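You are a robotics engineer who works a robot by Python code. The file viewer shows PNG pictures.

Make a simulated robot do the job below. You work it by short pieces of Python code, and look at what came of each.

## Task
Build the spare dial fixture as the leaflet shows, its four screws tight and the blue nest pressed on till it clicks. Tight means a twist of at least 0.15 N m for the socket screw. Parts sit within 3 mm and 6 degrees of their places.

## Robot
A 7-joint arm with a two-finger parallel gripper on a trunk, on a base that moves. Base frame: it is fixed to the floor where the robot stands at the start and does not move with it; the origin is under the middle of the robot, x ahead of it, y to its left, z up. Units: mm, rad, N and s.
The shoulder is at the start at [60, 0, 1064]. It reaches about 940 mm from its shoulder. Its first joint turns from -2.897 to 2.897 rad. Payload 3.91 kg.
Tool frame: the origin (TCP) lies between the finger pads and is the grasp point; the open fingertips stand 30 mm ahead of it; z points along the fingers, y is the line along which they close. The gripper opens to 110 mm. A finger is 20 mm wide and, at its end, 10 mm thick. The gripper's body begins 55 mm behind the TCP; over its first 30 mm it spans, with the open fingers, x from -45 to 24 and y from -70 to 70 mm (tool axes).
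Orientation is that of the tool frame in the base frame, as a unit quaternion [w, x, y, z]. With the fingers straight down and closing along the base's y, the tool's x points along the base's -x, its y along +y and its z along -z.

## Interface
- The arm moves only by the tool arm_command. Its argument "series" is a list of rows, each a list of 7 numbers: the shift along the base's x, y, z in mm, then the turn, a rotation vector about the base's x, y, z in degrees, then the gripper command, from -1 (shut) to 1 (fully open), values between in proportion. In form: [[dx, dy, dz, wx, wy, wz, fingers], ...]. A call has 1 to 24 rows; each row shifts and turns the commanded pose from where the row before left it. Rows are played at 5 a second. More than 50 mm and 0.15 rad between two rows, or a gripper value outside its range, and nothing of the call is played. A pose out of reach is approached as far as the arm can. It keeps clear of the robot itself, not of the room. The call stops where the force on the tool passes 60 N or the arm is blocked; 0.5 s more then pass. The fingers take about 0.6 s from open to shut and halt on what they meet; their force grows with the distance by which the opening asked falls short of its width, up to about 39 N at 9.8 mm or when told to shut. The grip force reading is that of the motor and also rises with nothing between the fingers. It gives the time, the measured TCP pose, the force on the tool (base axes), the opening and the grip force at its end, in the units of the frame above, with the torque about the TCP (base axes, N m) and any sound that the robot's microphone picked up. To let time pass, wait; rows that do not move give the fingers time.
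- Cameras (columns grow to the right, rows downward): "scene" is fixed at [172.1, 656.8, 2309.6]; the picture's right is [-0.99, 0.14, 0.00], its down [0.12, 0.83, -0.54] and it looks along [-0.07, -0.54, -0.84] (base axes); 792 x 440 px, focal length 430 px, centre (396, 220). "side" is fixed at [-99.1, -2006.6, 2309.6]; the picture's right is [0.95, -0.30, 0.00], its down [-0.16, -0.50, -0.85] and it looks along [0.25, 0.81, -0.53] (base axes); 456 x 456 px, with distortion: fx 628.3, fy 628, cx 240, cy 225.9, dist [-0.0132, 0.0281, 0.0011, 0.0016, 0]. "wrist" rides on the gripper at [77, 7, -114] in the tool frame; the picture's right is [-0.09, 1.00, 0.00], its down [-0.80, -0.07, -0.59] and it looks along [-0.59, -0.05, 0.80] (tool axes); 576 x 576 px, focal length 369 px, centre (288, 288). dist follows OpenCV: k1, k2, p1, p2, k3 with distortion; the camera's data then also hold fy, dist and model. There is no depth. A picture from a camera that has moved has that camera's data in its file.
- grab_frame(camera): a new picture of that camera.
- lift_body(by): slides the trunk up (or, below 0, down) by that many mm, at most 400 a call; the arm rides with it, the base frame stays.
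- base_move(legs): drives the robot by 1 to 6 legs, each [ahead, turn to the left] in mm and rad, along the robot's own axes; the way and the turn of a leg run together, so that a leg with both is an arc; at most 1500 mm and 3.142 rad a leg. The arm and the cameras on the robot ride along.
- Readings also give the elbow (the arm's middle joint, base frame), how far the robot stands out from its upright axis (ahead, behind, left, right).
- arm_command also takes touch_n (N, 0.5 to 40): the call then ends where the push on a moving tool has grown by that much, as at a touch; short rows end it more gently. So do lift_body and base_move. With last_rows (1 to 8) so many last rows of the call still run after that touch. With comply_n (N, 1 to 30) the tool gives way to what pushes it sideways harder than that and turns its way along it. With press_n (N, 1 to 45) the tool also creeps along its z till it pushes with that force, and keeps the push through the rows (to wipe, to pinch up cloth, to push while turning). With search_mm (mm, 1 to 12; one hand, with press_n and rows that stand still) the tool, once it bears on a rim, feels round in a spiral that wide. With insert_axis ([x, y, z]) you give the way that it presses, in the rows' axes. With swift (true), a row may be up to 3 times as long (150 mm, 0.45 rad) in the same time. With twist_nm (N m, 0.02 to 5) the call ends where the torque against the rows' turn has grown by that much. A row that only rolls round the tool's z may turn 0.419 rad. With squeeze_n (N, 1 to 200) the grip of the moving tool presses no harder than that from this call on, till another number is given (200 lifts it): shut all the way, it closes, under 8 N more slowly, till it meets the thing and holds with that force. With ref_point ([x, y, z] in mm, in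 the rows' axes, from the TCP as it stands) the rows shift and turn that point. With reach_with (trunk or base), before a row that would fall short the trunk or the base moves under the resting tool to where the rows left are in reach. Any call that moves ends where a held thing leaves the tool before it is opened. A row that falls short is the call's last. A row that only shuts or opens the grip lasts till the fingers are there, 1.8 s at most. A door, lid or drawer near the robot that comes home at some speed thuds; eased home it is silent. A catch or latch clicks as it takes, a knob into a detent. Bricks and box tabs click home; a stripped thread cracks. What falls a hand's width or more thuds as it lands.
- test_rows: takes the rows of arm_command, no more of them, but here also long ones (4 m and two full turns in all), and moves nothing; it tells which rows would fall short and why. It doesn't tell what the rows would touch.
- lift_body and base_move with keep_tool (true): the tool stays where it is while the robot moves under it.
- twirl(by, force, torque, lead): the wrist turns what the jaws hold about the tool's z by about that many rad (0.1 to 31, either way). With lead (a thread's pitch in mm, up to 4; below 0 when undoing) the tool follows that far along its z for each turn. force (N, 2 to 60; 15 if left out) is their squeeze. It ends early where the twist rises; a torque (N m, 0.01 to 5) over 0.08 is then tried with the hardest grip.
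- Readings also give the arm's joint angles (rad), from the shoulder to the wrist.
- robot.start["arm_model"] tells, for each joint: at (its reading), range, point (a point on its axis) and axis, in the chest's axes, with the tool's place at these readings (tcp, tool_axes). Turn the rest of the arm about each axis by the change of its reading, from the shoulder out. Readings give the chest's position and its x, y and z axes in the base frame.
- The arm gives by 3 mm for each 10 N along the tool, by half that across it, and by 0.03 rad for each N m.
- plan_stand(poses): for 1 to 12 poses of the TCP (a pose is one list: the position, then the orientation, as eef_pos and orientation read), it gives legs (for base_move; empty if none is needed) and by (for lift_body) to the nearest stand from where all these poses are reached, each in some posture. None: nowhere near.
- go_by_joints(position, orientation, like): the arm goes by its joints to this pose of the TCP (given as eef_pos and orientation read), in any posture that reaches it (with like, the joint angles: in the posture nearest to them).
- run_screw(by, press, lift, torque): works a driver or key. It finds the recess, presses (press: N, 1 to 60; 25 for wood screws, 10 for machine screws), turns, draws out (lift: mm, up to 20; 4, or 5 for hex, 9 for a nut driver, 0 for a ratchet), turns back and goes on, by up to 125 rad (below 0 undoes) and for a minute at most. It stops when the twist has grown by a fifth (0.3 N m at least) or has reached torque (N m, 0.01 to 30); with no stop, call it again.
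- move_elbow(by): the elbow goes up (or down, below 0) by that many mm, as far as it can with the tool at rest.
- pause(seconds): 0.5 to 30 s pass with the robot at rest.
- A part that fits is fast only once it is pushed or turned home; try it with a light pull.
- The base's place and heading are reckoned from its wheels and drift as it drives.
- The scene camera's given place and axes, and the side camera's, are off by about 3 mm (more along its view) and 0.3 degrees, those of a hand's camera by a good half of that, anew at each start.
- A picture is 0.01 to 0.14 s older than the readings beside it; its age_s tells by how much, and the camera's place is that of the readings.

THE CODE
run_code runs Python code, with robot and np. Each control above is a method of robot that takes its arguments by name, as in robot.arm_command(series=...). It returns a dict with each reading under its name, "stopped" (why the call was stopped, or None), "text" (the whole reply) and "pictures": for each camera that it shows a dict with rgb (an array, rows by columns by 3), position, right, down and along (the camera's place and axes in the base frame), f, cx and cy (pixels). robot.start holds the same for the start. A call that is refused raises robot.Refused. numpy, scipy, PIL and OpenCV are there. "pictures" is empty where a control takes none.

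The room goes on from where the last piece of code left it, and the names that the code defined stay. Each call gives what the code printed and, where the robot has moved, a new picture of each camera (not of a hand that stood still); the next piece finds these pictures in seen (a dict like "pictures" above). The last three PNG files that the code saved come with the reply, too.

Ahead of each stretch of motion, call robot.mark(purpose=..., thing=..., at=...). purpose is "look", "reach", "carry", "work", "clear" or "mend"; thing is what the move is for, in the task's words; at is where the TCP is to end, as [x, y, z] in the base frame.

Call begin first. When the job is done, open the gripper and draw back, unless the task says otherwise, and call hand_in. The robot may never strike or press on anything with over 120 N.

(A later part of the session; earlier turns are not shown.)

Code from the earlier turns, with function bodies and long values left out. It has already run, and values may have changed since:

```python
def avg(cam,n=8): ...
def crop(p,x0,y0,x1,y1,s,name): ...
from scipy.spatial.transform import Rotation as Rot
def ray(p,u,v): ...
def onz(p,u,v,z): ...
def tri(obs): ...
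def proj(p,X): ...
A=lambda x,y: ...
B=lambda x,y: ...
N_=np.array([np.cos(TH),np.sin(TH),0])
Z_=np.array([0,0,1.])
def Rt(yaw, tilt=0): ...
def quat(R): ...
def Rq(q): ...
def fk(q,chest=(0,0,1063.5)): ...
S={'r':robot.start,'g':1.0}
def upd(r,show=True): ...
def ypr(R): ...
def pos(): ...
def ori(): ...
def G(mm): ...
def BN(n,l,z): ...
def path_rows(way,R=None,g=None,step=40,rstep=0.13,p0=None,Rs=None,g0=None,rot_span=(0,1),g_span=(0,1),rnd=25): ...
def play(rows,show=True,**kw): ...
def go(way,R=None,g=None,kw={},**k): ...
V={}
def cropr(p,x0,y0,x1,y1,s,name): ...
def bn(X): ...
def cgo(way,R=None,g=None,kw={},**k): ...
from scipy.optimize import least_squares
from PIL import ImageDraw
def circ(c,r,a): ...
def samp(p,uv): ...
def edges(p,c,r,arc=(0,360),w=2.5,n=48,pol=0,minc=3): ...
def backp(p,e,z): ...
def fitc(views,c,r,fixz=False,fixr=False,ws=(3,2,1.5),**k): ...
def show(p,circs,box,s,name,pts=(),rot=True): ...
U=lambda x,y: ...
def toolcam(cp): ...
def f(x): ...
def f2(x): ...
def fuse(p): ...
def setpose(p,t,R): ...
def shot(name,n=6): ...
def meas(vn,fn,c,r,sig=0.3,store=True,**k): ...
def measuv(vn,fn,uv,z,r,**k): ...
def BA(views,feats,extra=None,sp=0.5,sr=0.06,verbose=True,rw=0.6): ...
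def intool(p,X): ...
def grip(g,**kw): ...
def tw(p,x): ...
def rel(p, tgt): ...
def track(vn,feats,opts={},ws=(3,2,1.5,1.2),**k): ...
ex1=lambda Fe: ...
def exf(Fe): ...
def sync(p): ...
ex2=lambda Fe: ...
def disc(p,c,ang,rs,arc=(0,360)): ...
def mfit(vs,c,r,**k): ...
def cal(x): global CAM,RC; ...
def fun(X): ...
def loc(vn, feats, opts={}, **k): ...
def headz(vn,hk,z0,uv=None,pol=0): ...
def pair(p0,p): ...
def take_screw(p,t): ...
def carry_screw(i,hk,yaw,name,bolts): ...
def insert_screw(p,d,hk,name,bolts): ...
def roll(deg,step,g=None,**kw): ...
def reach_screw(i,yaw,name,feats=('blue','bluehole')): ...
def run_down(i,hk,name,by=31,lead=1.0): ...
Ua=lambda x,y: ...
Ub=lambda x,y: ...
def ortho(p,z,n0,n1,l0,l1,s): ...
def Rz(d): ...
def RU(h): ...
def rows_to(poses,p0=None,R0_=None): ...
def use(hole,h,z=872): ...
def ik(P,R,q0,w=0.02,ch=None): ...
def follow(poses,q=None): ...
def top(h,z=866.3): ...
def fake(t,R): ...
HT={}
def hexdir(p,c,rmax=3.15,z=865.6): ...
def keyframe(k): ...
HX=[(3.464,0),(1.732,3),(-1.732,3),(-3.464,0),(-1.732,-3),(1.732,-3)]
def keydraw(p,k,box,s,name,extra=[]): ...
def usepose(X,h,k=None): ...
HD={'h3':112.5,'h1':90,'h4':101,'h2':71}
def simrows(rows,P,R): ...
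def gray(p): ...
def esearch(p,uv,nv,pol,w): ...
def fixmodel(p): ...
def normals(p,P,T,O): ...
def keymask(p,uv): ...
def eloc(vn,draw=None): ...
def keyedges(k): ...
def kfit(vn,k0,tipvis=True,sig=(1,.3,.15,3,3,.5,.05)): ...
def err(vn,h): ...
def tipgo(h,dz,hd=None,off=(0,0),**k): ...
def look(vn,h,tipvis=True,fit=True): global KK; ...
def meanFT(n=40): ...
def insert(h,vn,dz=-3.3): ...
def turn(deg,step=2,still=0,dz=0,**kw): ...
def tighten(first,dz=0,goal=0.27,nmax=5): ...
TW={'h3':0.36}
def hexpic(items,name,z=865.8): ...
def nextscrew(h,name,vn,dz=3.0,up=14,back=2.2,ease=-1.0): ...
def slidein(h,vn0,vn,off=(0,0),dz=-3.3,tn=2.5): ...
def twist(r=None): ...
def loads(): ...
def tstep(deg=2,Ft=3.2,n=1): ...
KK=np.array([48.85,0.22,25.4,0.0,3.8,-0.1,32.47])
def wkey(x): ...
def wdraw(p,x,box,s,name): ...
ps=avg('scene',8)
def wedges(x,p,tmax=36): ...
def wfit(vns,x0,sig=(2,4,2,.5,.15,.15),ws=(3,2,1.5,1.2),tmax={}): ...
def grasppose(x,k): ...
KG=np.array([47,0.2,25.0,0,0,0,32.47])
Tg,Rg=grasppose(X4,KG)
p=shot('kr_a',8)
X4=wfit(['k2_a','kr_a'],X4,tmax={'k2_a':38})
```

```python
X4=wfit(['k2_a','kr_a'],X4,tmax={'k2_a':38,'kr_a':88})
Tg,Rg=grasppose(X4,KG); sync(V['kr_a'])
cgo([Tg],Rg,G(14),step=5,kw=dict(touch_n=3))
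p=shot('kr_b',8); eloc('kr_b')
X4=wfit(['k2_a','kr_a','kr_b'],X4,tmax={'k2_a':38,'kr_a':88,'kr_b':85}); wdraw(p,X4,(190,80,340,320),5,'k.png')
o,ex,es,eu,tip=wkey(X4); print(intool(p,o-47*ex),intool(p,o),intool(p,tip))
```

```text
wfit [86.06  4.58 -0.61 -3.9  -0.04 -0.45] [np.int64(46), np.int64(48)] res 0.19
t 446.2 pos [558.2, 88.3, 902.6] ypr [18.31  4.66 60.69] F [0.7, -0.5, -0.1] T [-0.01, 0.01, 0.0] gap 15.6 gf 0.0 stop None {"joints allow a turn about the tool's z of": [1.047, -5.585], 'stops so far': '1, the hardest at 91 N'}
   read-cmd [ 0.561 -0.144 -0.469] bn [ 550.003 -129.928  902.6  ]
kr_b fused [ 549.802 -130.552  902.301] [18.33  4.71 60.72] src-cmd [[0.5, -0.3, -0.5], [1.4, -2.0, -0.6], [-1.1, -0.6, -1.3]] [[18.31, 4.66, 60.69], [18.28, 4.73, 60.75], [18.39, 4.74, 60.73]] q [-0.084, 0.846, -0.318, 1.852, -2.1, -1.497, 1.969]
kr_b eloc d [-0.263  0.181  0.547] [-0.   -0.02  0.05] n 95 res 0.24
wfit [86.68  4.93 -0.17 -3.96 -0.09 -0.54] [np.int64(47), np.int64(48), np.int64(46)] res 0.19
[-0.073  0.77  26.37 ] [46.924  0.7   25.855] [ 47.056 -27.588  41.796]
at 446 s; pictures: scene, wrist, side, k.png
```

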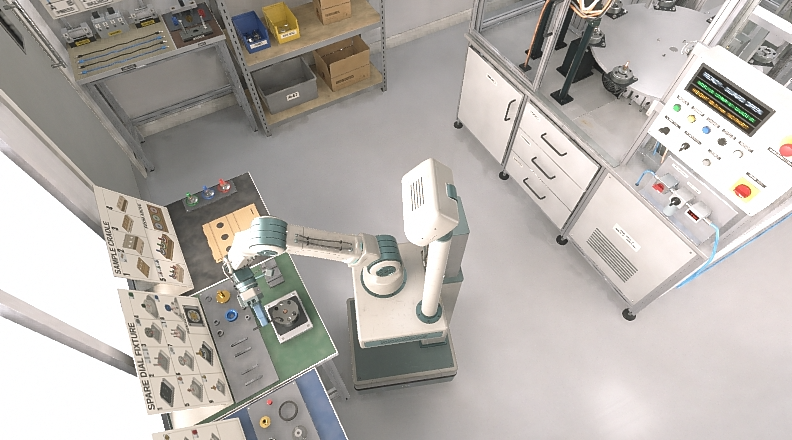

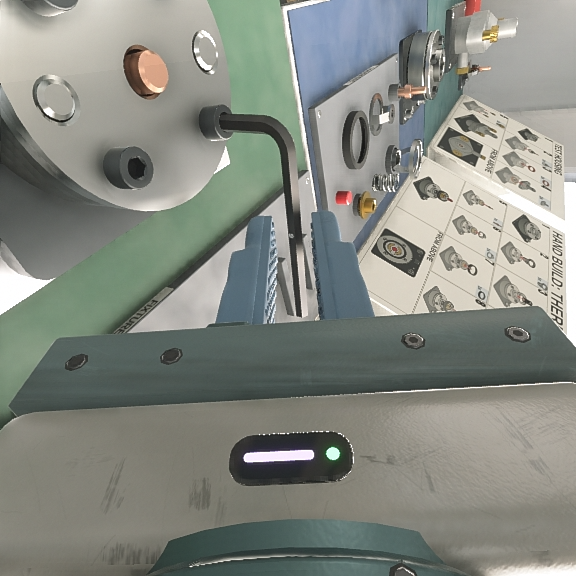

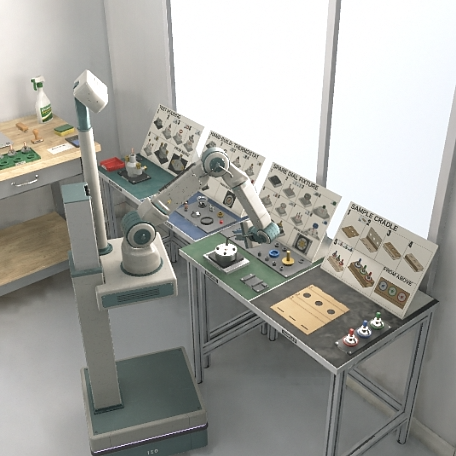

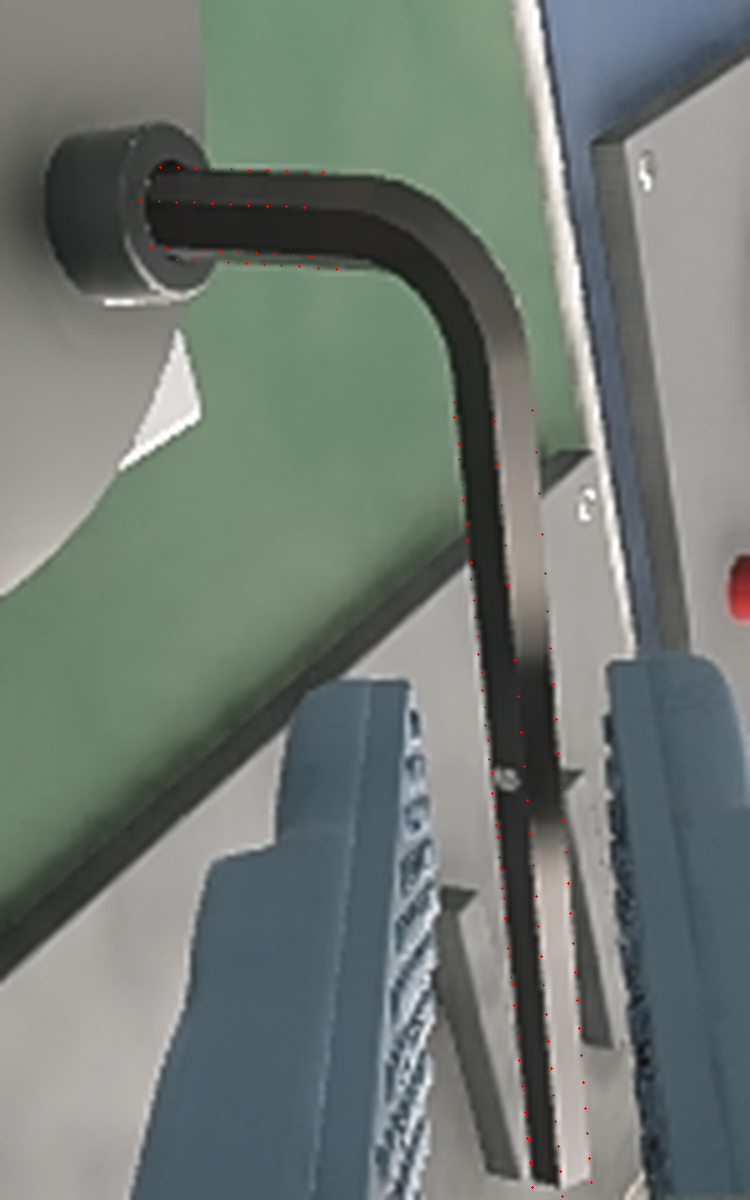

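```python
sync(V['kr_b']); R=S['cR']
cgo([S['cmd']+1.6*R[:,2]+0.4*R[:,1]],None,G(14))
grip(-1)
KK=np.array([47,0.2,25,0,0.5,0,32.47]); twist()
p=shot('kr_c',8); eloc('kr_c')
X4=wfit(['kr_c'],X4,tmax={'kr_c':34},sig=(1.5,2,1.5,.3,.1,.1)); wdraw(p,X4,(190,80,340,320),5,'k.png')
o,ex,es,eu,tip=wkey(X4); print(intool(p,o-47*ex),intool(p,o),intool(p,tip))
print(kfit('kr_c',KK,False,sig=(1,.2,.5,1,2,.5,.02)))
```

```text
t 446.7 pos [559.3, 89.9, 901.6] ypr [18.29  4.81 60.77] F [-0.3, -0.3, -0.9] T [0.02, 0.02, -0.02] gap 15.6 gf 0.2 stop None {"joints allow a turn about the tool's z of": [1.047, -5.585], 'stops so far': '1, the hardest at 91 N'}
   read-cmd [ 1.896  0.687 -0.815] bn [ 551.627 -128.865  901.6  ]
t 447.3 pos [558.8, 90.3, 902.1] ypr [18.39  4.75 60.76] F [0.2, 1.7, 1.5] T [0.06, 0.01, -0.12] gap 5.1 gf 38.5 stop None {'mean force': [0.27, 0.81, 0.96], "joints allow a turn about the tool's z of": [1.047, -5.585], 'stops so far': '1, the hardest at 91 N'}
   twist about screw -0.074 (pure -0.12) F along arm -0.4, along heading 0.7, up 1.0; bend -0.02 -0.04
kr_c fused [ 550.992 -128.546  901.945] [18.22  4.69 60.76] src-cmd [[1.7, 0.5, -0.3], [2.5, -0.3, -0.2], [-0.0, 0.6, -0.8]] [[18.39, 4.75, 60.76], [18.17, 4.65, 60.83], [18.12, 4.66, 60.7]] q [-0.087, 0.846, -0.316, 1.854, -2.094, -1.494, 1.969]
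kr_c eloc d [-0.634  0.599  0.155] [ 0.02 -0.01  0.15] n 98 res 0.22
wfit [86.8   4.98  0.2  -3.89 -0.13 -0.53] [np.int64(43)] res 0.11
[ 0.656  0.311 24.14 ] [47.652  0.259 23.514] [ 47.829 -28.151  39.235]
kr_c key [47.31  0.21 25.01 -0.32  1.13  0.1  32.47] tip [ 47.674 -27.733  40.475] n 55 0 res 0.12
[47.312  0.213 25.015 -0.324  1.126  0.102 32.47 ]
at 447 s; pictures: scene, wrist, side, k.png
```

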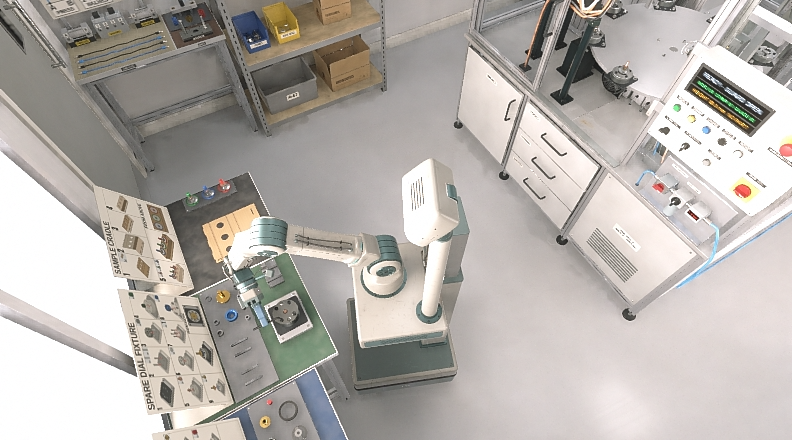

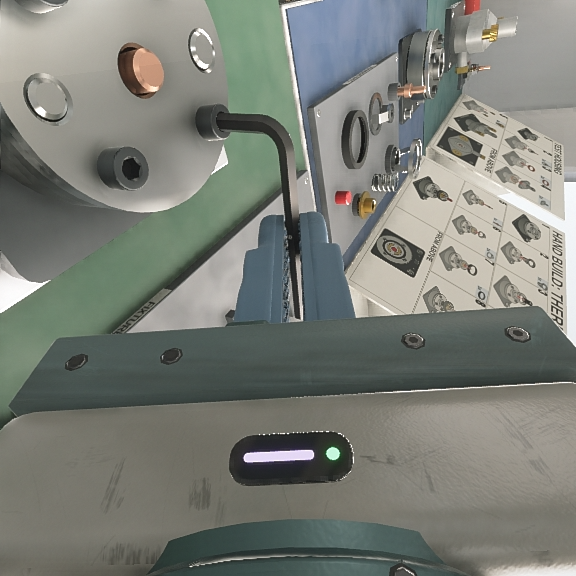

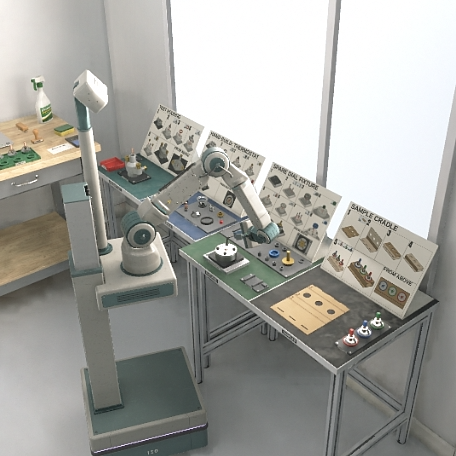

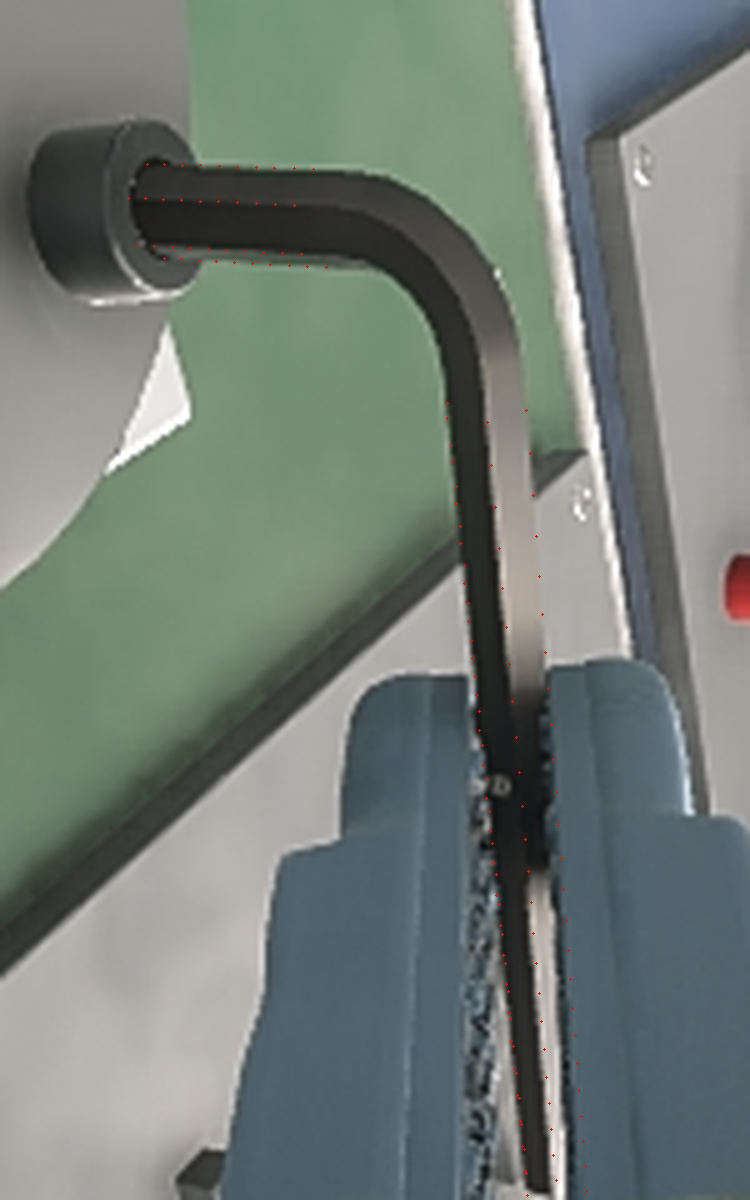

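```python
KK=np.array([47.55,0.25,24.3,0.1,0.8,0,32.47]); sync(V['kr_c'])
def rmove(rows,**kw):
    ref=S['cR']@keyframe(KK)[4]+[0,0,2]; r=play([[*map(float,x),-1] for x in rows],ref_point=ref.tolist(),**kw)
    for x in rows:
        Q=Rot.from_rotvec(np.radians(x[3:6])).as_matrix(); S['cmd']=S['cmd']+x[:3]+ref-Q@ref; S['cR']=Q@S['cR']; ref=Q@ref
    return twist(r)
F,M,ex,hv=loads()
rmove([np.r_[0,0,0.3,-1.6*hv],np.r_[0,0,0.5,-1.6*hv],np.r_[0,0,1.2,0,0,0]])
look('kr_d','h4',False,fit=False);
```

```text
t 448.1 pos [556.0, 90.7, 904.5] ypr [17.82  1.36 60.35] F [2.1, 2.2, -1.1] T [0.04, -0.11, -0.12] gap 5.1 gf 39.3 stop None {"joints allow a turn about the tool's z of": [1.222, -5.411], 'stops so far': '1, the hardest at 91 N'}
   twist about screw 0.006 (pure -0.12) F along arm -2.7, along heading 1.5, up -1.1; bend 0.03 0.05
kr_d fused [ 548.467 -127.932  904.952] [17.78  1.28 60.4 ] src-cmd [[0.7, 0.9, -2.4], [1.4, -1.1, -1.9], [-1.2, -0.2, -1.6]] [[17.82, 1.36, 60.35], [17.76, 1.25, 60.46], [17.75, 1.22, 60.4]] q [-0.079, 0.822, -0.312, 1.89, -2.075, -1.466, 1.906]
kr_d eloc d [-0.805  0.148  0.219] [ 0.23 -0.01  0.25] n 98 res 0.27
tip-socket: along arm 0.23, along heading 0.31, up -3.97 heading 85.8
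at 448 s; pictures: scene, wrist, side, k.png
```

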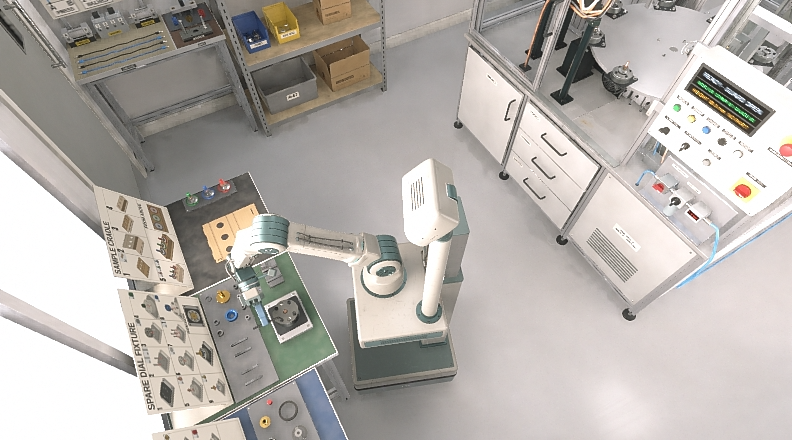

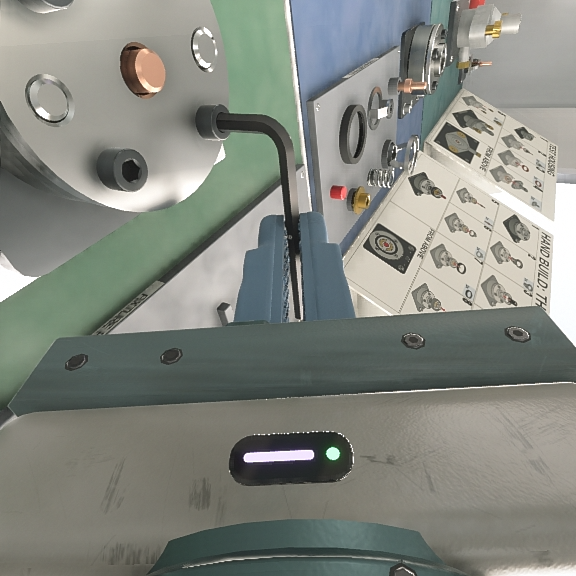

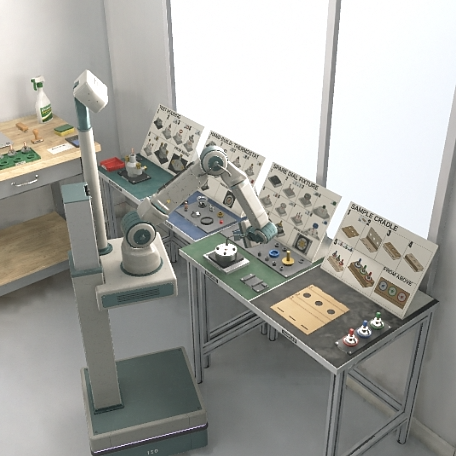

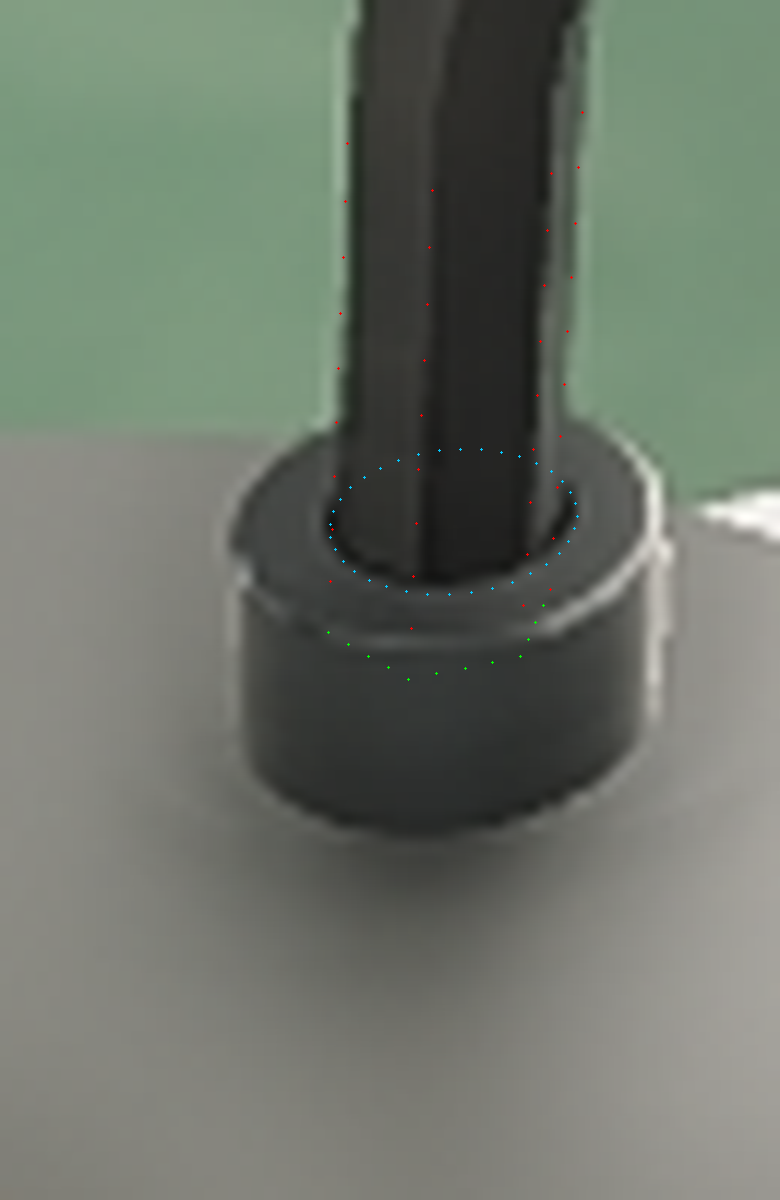

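```python
F,M,ex,hv=loads()
rmove([np.r_[-1.0*ex+0.5*hv+[0,0,0.5],0,0,0],np.r_[0,0,2,0,0,0],np.r_[0,0,2.5,0,0,0]])
look('kr_e','h4',False,fit=False);
print(kfit('kr_e',KK,True,sig=(.5,.2,.1,1,.5,.3,.02)))
```

```text
t 449.0 pos [555.8, 89.3, 910.3] ypr [17.88  1.46 60.37] F [0.3, 0.3, 0.0] T [0.0, -0.03, 0.01] gap 5.1 gf 38.8 stop None {"joints allow a turn about the tool's z of": [1.222, -5.411], 'stops so far': '1, the hardest at 91 N'}
   twist about screw 0.027 (pure 0.01) F along arm -0.4, along heading 0.2, up 0.0; bend 0.02 -0.01
kr_e fused [ 548.503 -128.597  910.027] [17.87  1.55 60.33] src-cmd [[-1.1, -0.7, -1.6], [0.2, -2.2, -1.6], [-1.3, -0.8, -2.4]] [[17.88, 1.46, 60.37], [17.81, 1.64, 60.36], [17.94, 1.54, 60.28]] q [-0.082, 0.812, -0.316, 1.888, -2.082, -1.473, 1.922]
kr_e eloc d [-0.462  0.797  0.742] [ 0.03 -0.01  0.25] n 97 res 0.26
tip-socket: along arm 0.27, along heading 0.05, up 1.82 heading 85.8
kr_e key [47.48  0.25 24.3  -0.09  0.68 -0.13 32.47] tip [ 47.605 -27.955  40.015] n 60 0 res 0.1
[47.48   0.249 24.302 -0.088  0.681 -0.131 32.47 ]
at 449 s; pictures: scene, wrist, side, k.png
```

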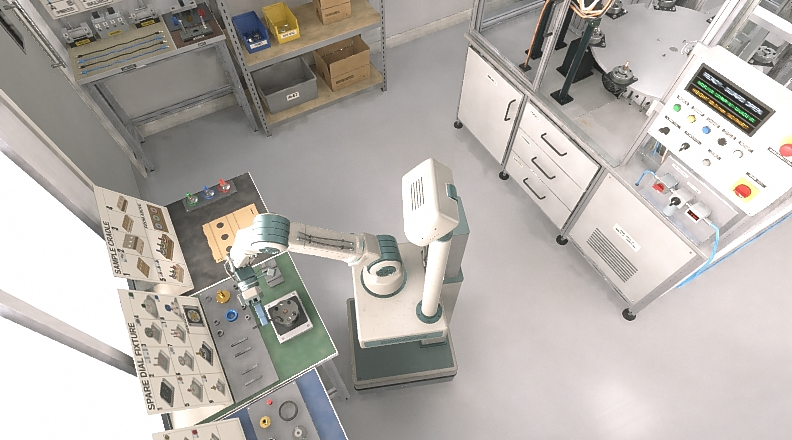

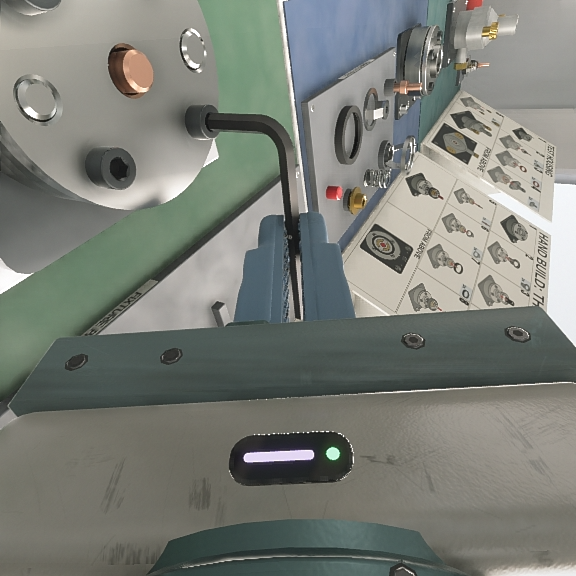

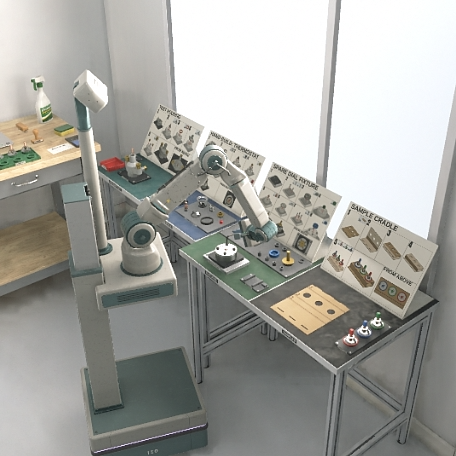

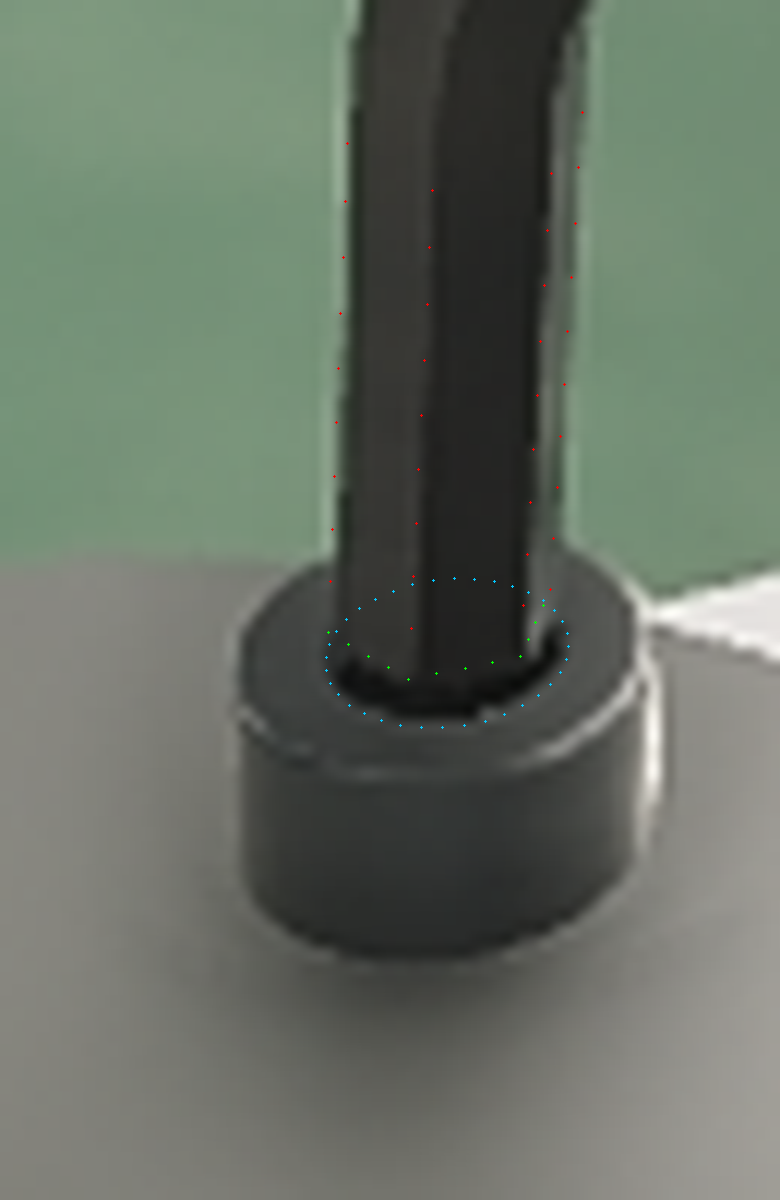

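```python
KK=np.array([47.48,0.25,24.3,0.05,0.75,-0.1,32.47]); sync(V['kr_e'])
T,R=usepose(HT['h2']+[0,0,3.5],HD['h2']); p0=S['cmd'].copy()
robot.mark(purpose='carry',thing='hex key to the near right socket screw',at=T.tolist())
cgo([p0+[0,0,8],T+[0,0,6],T],R,-1,step=16,rnd=6,rstep=0.09,rot_span=(.1,.9))
look('k2_b','h2',fit=False)
hexpic([('k2_b','h1'),('k2_b','h2'),('k2_b','h4'),('k2_b','h3')],'o1.png')
```

```text
t 451.1 pos [524.0, 13.6, 915.5] ypr [ 1.6  -0.66 60.25] F [1.2, 0.4, -1.3] T [0.02, -0.04, -0.02] gap 5.1 gf 39.2 stop None {"joints allow a turn about the tool's z of": [1.222, -5.411], 'stops so far': '1, the hardest at 91 N'}
   read-cmd [-0.238 -0.026  1.316] bn [ 490.034 -186.084  915.5  ]
k2_b fused [ 489.812 -187.28   914.402] [ 1.6  -0.55 60.22] src-cmd [[-0.2, 0.1, 1.3], [0.5, -2.3, -0.4], [-1.7, -1.1, -0.3]] [[1.6, -0.66, 60.25], [1.56, -0.54, 60.19], [1.64, -0.46, 60.22]] q [0.068, 0.74, -0.394, 2.094, -1.988, -1.426, 1.787]
k2_b eloc d [-0.28   0.023 -0.027] [ 0.02  0.03 -0.09] n 128 res 0.3
tip-socket: along arm 0.05, along heading -1.09, up 3.56 heading 69.2
at 451 s; pictures: scene, wrist, side, k.png, o1.png
```

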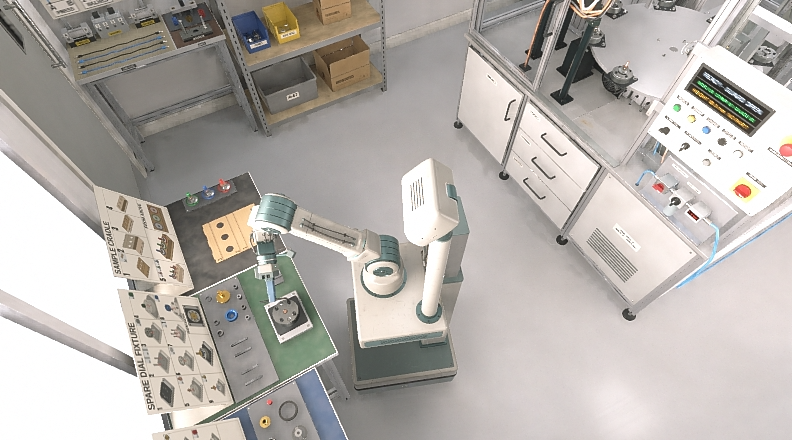

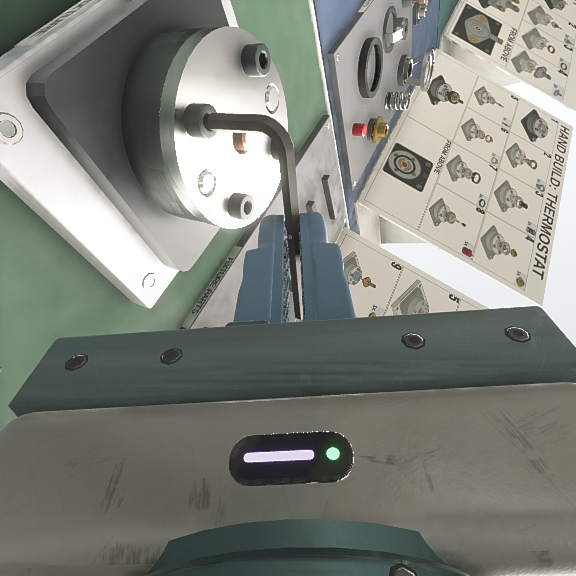

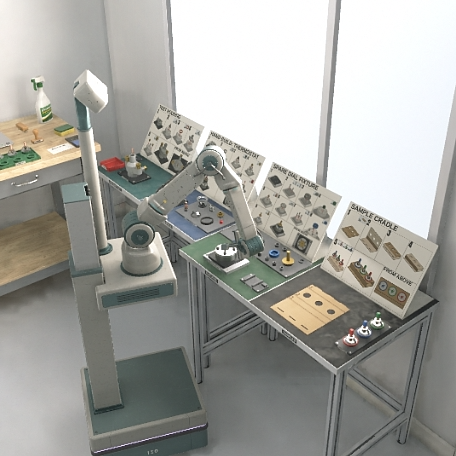

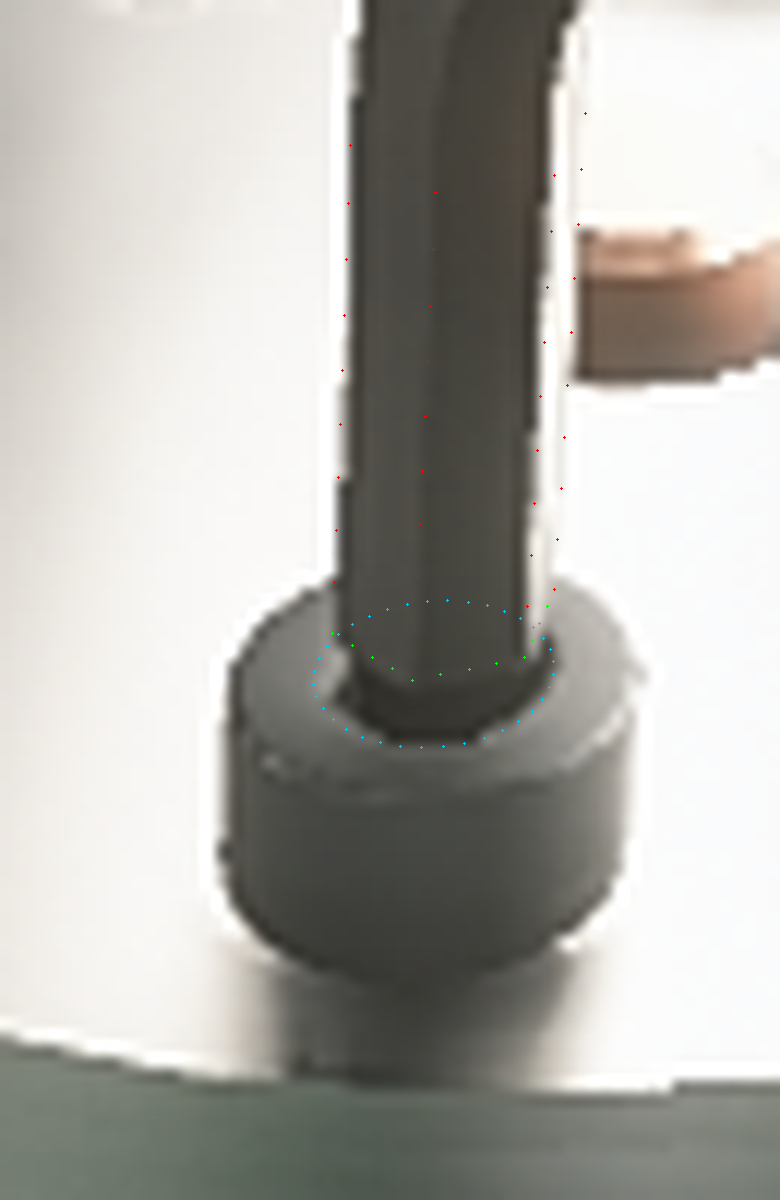

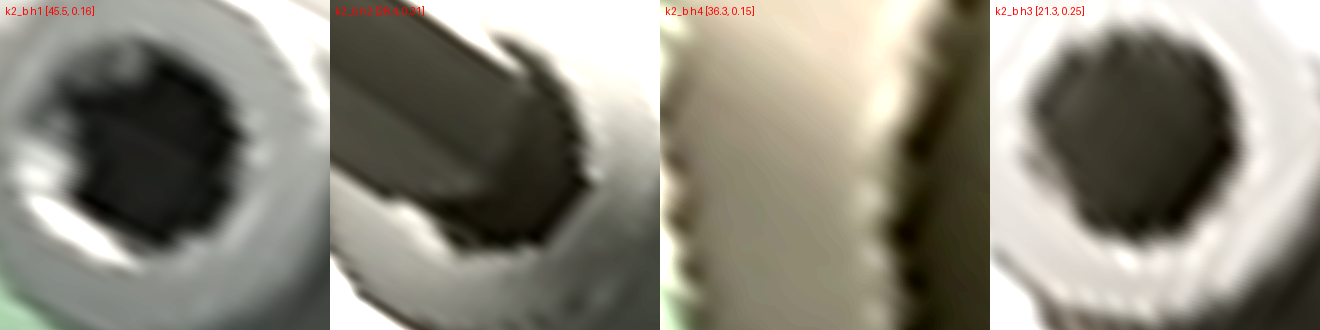

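```python
robot.mark(purpose='work',thing='tighten the near right socket screw with the hex key',at=usepose(HT['h2']-[0,0,3.5],HD['h2']-10)[0].tolist())
slidein('h2','k2_b','k2_c',(0.15,0.0),-3.5);
```

```text
t 452.7 pos [523.2, 14.1, 911.0] ypr [ 1.56 -0.51 60.15] F [-0.3, 0.2, -0.2] T [-0.02, -0.01, 0.0] gap 5.1 gf 39.3 stop stopped in row 6: the force on the tool changed by as much as was asked; the commanded pose now lies on the row's line, as far along as the tool got {"joints allow a turn about the tool's z of": [1.222, -5.411], 'stops so far': '1, the hardest at 91 N', 'stopped in row 6': "the force on the tool changed by as much as was asked; the commanded pose now lies on the row's line, as far along as the tool got"}
k2_c fused [ 490.489 -186.004  910.564] [ 1.6  -0.52 60.15] src-cmd [[0.0, 0.0, 0.0], [2.2, -1.5, -0.4], [0.8, -0.6, -0.9]] [[1.56, -0.51, 60.15], [1.64, -0.53, 60.18], [1.6, -0.52, 60.12]] q [0.066, 0.747, -0.391, 2.094, -1.983, -1.422, 1.782]
k2_c eloc d [-0.135  0.275  0.386] [ 0.02  0.08 -0.01] n 116 res 0.28
tip-socket: along arm -0.05, along heading 0.51, up 0.18 heading 69.3
at 453 s; pictures: scene, wrist, side, k.png
```

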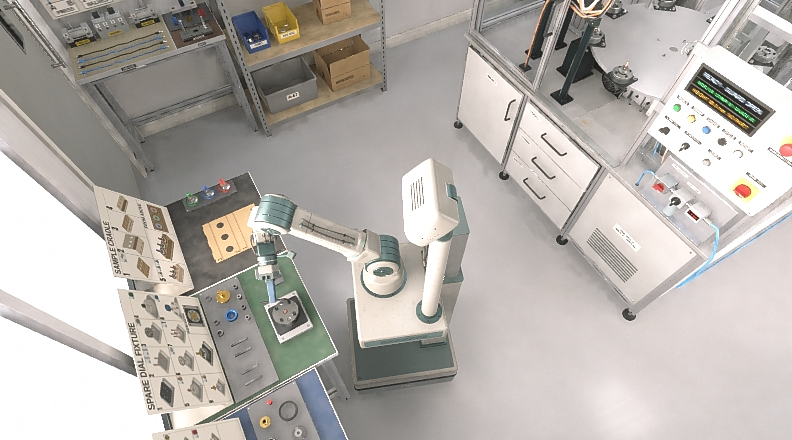

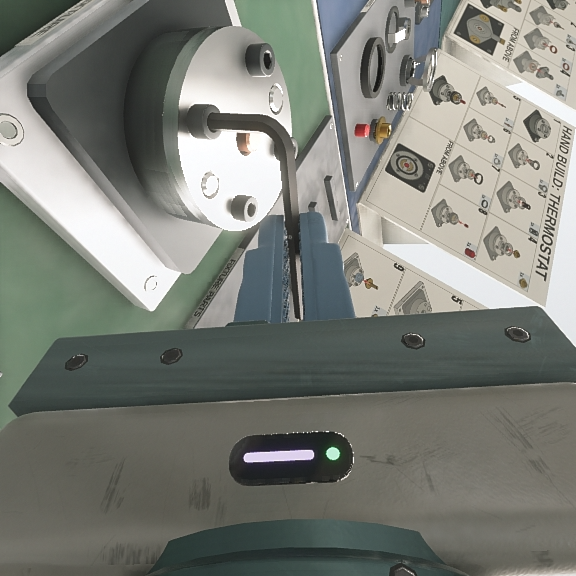

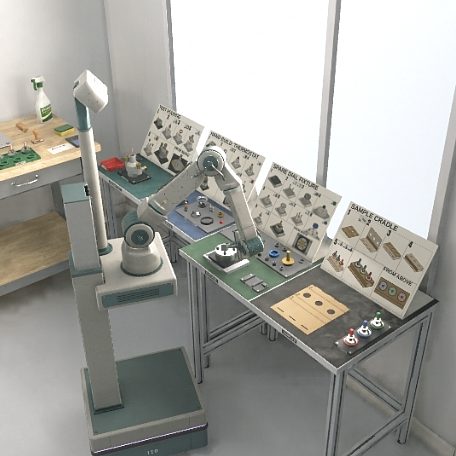

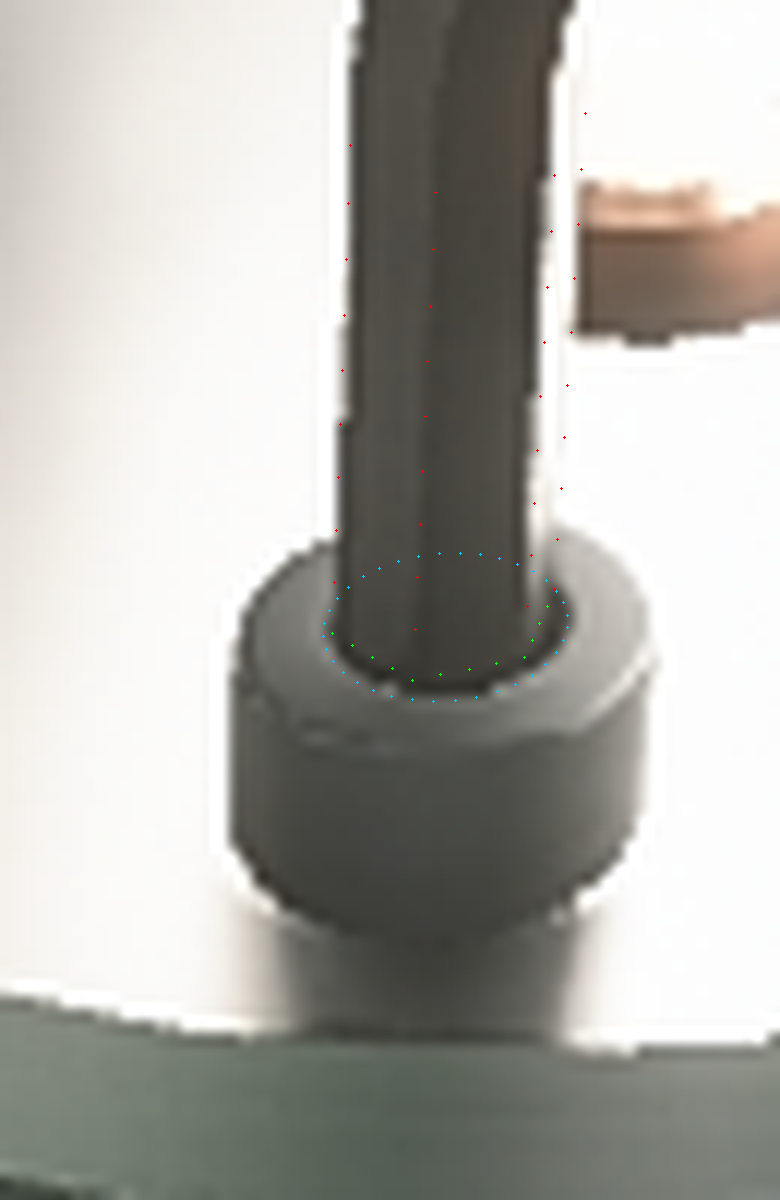

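```python
slidein('h2','k2_c','k2_d',(0.0,-0.15),-3.5,tn=3.0);
```

```text
t 454.1 pos [524.0, 14.7, 908.6] ypr [ 1.66 -0.56 60.15] F [0.2, 0.3, 0.6] T [-0.02, 0.0, 0.0] gap 5.1 gf 39.2 stop None {"joints allow a turn about the tool's z of": [1.222, -5.411], 'stops so far': '1, the hardest at 91 N'}
k2_d fused [ 490.43  -185.979  907.79 ] [ 1.67 -0.5  60.22] src-cmd [[0.0, 0.0, 0.0], [0.9, -1.7, -0.6], [-1.0, -1.0, -1.8]] [[1.66, -0.56, 60.15], [1.65, -0.48, 60.24], [1.7, -0.47, 60.27]] q [0.068, 0.754, -0.389, 2.093, -1.981, -1.421, 1.777]
k2_d eloc d [-0.15  -0.084  0.214] [ 0.01  0.01 -0.08] n 123 res 0.29
tip-socket: along arm -0.11, along heading 0.22, up -2.78 heading 69.3
at 454 s; pictures: scene, wrist, side, k.png
```

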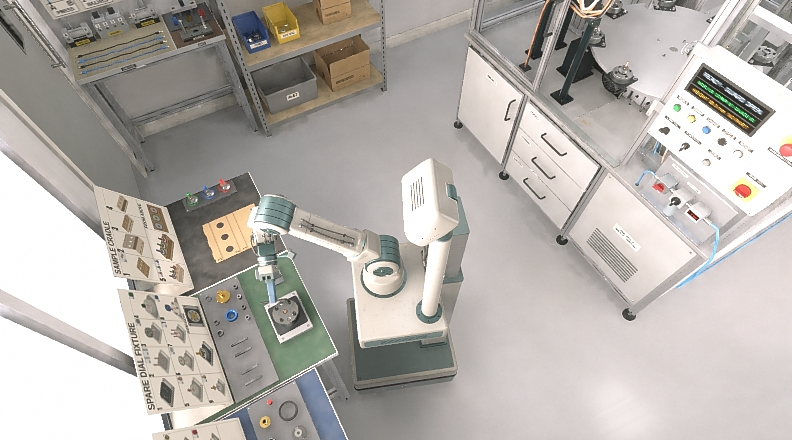

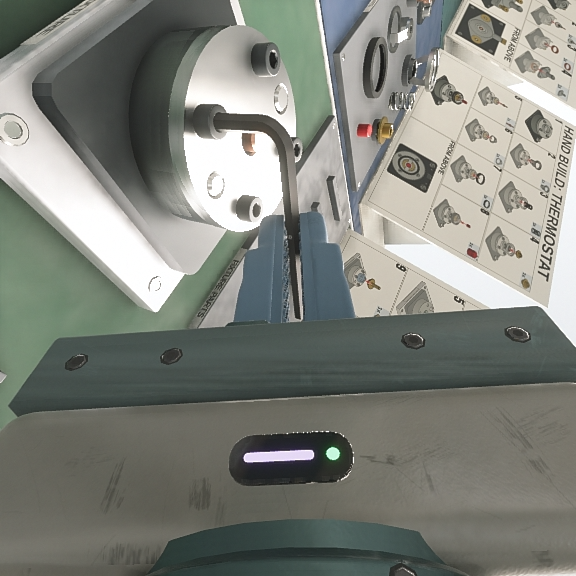

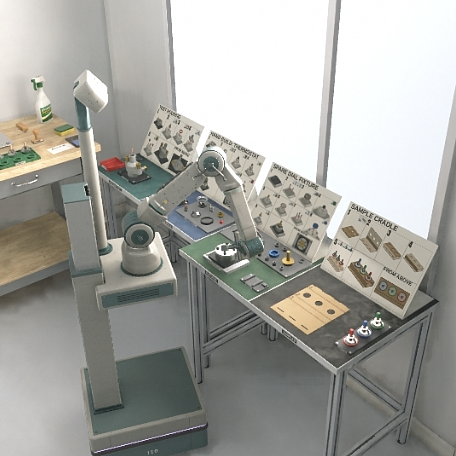

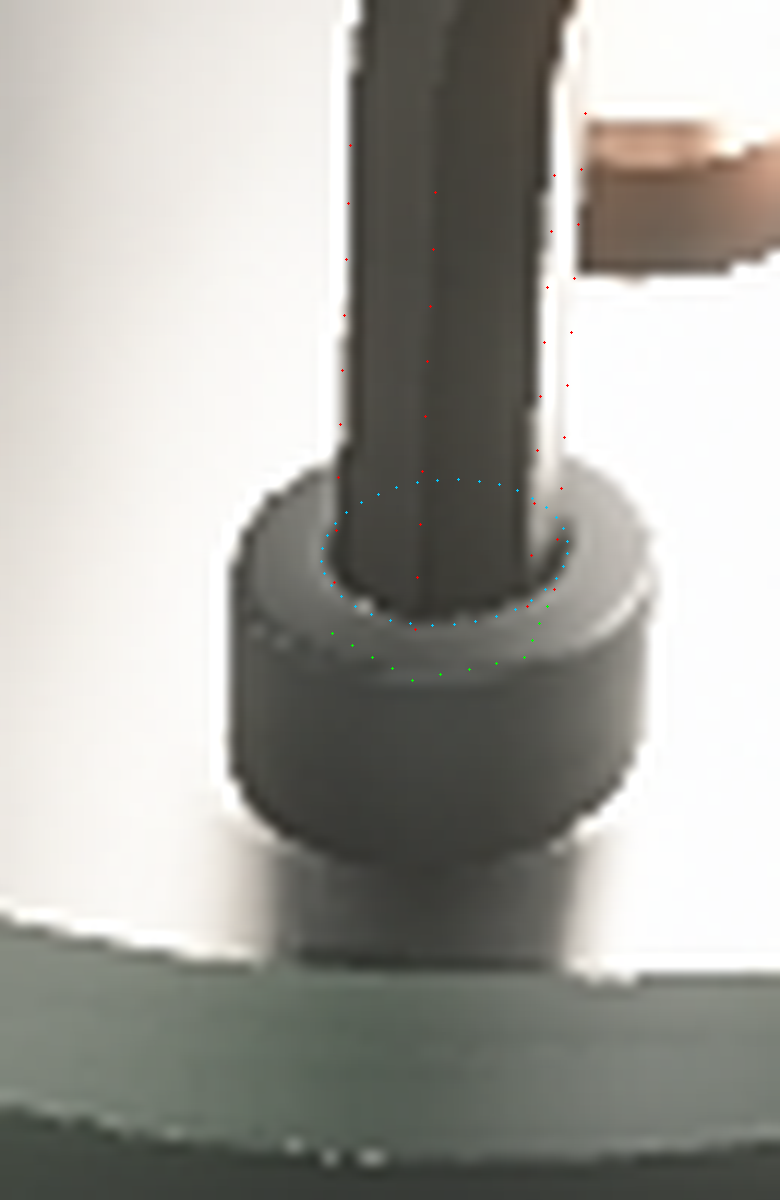

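```python
sync(V['k2_d'])
TW['h2']=tighten(9,-0.8,goal=0.28,nmax=5)
look('k2_e','h2',False,fit=False);
print(kfit('k2_e',KK,False,sig=(1,.2,.3,1,3,1,.02)))
```

```text
t 455.3 pos [520.7, 7.4, 907.3] ypr [-7.29 -0.66 60.47] F [2.3, 2.1, 0.6] T [0.0, -0.31, 0.15] gap 5.1 gf 38.5 stop None {"joints allow a turn about the tool's z of": [1.222, -4.887], 'stops so far': '1, the hardest at 91 N'}
   twist about screw 0.304 (pure 0.15) F along arm -2.0, along heading 2.4, up 0.6; bend 0.08 -0.25
k2_e fused [ 484.663 -191.499  907.284] [-7.32 -0.65 60.49] src-cmd [[0.5, 0.8, 0.1], [1.4, -0.7, -0.4], [-0.4, -0.4, 0.6]] [[-7.29, -0.66, 60.47], [-7.39, -0.62, 60.53], [-7.29, -0.68, 60.46]] q [0.098, 0.731, -0.396, 2.18, -1.869, -1.381, 1.756]
k2_e eloc d [ 0.012  0.632 -0.327] [-0.04 -0.02  0.22] n 145 res 0.31
tip-socket: along arm -0.26, along heading 0.85, up -3.91 heading 60.6
k2_e key [47.49  0.23 24.34 -0.42  1.42 -0.41 32.47] tip [ 47.678 -28.122  39.605] n 57 0 res 0.19
[47.493  0.228 24.343 -0.417  1.418 -0.415 32.47 ]
at 455 s; pictures: scene, wrist, side, k.png
```

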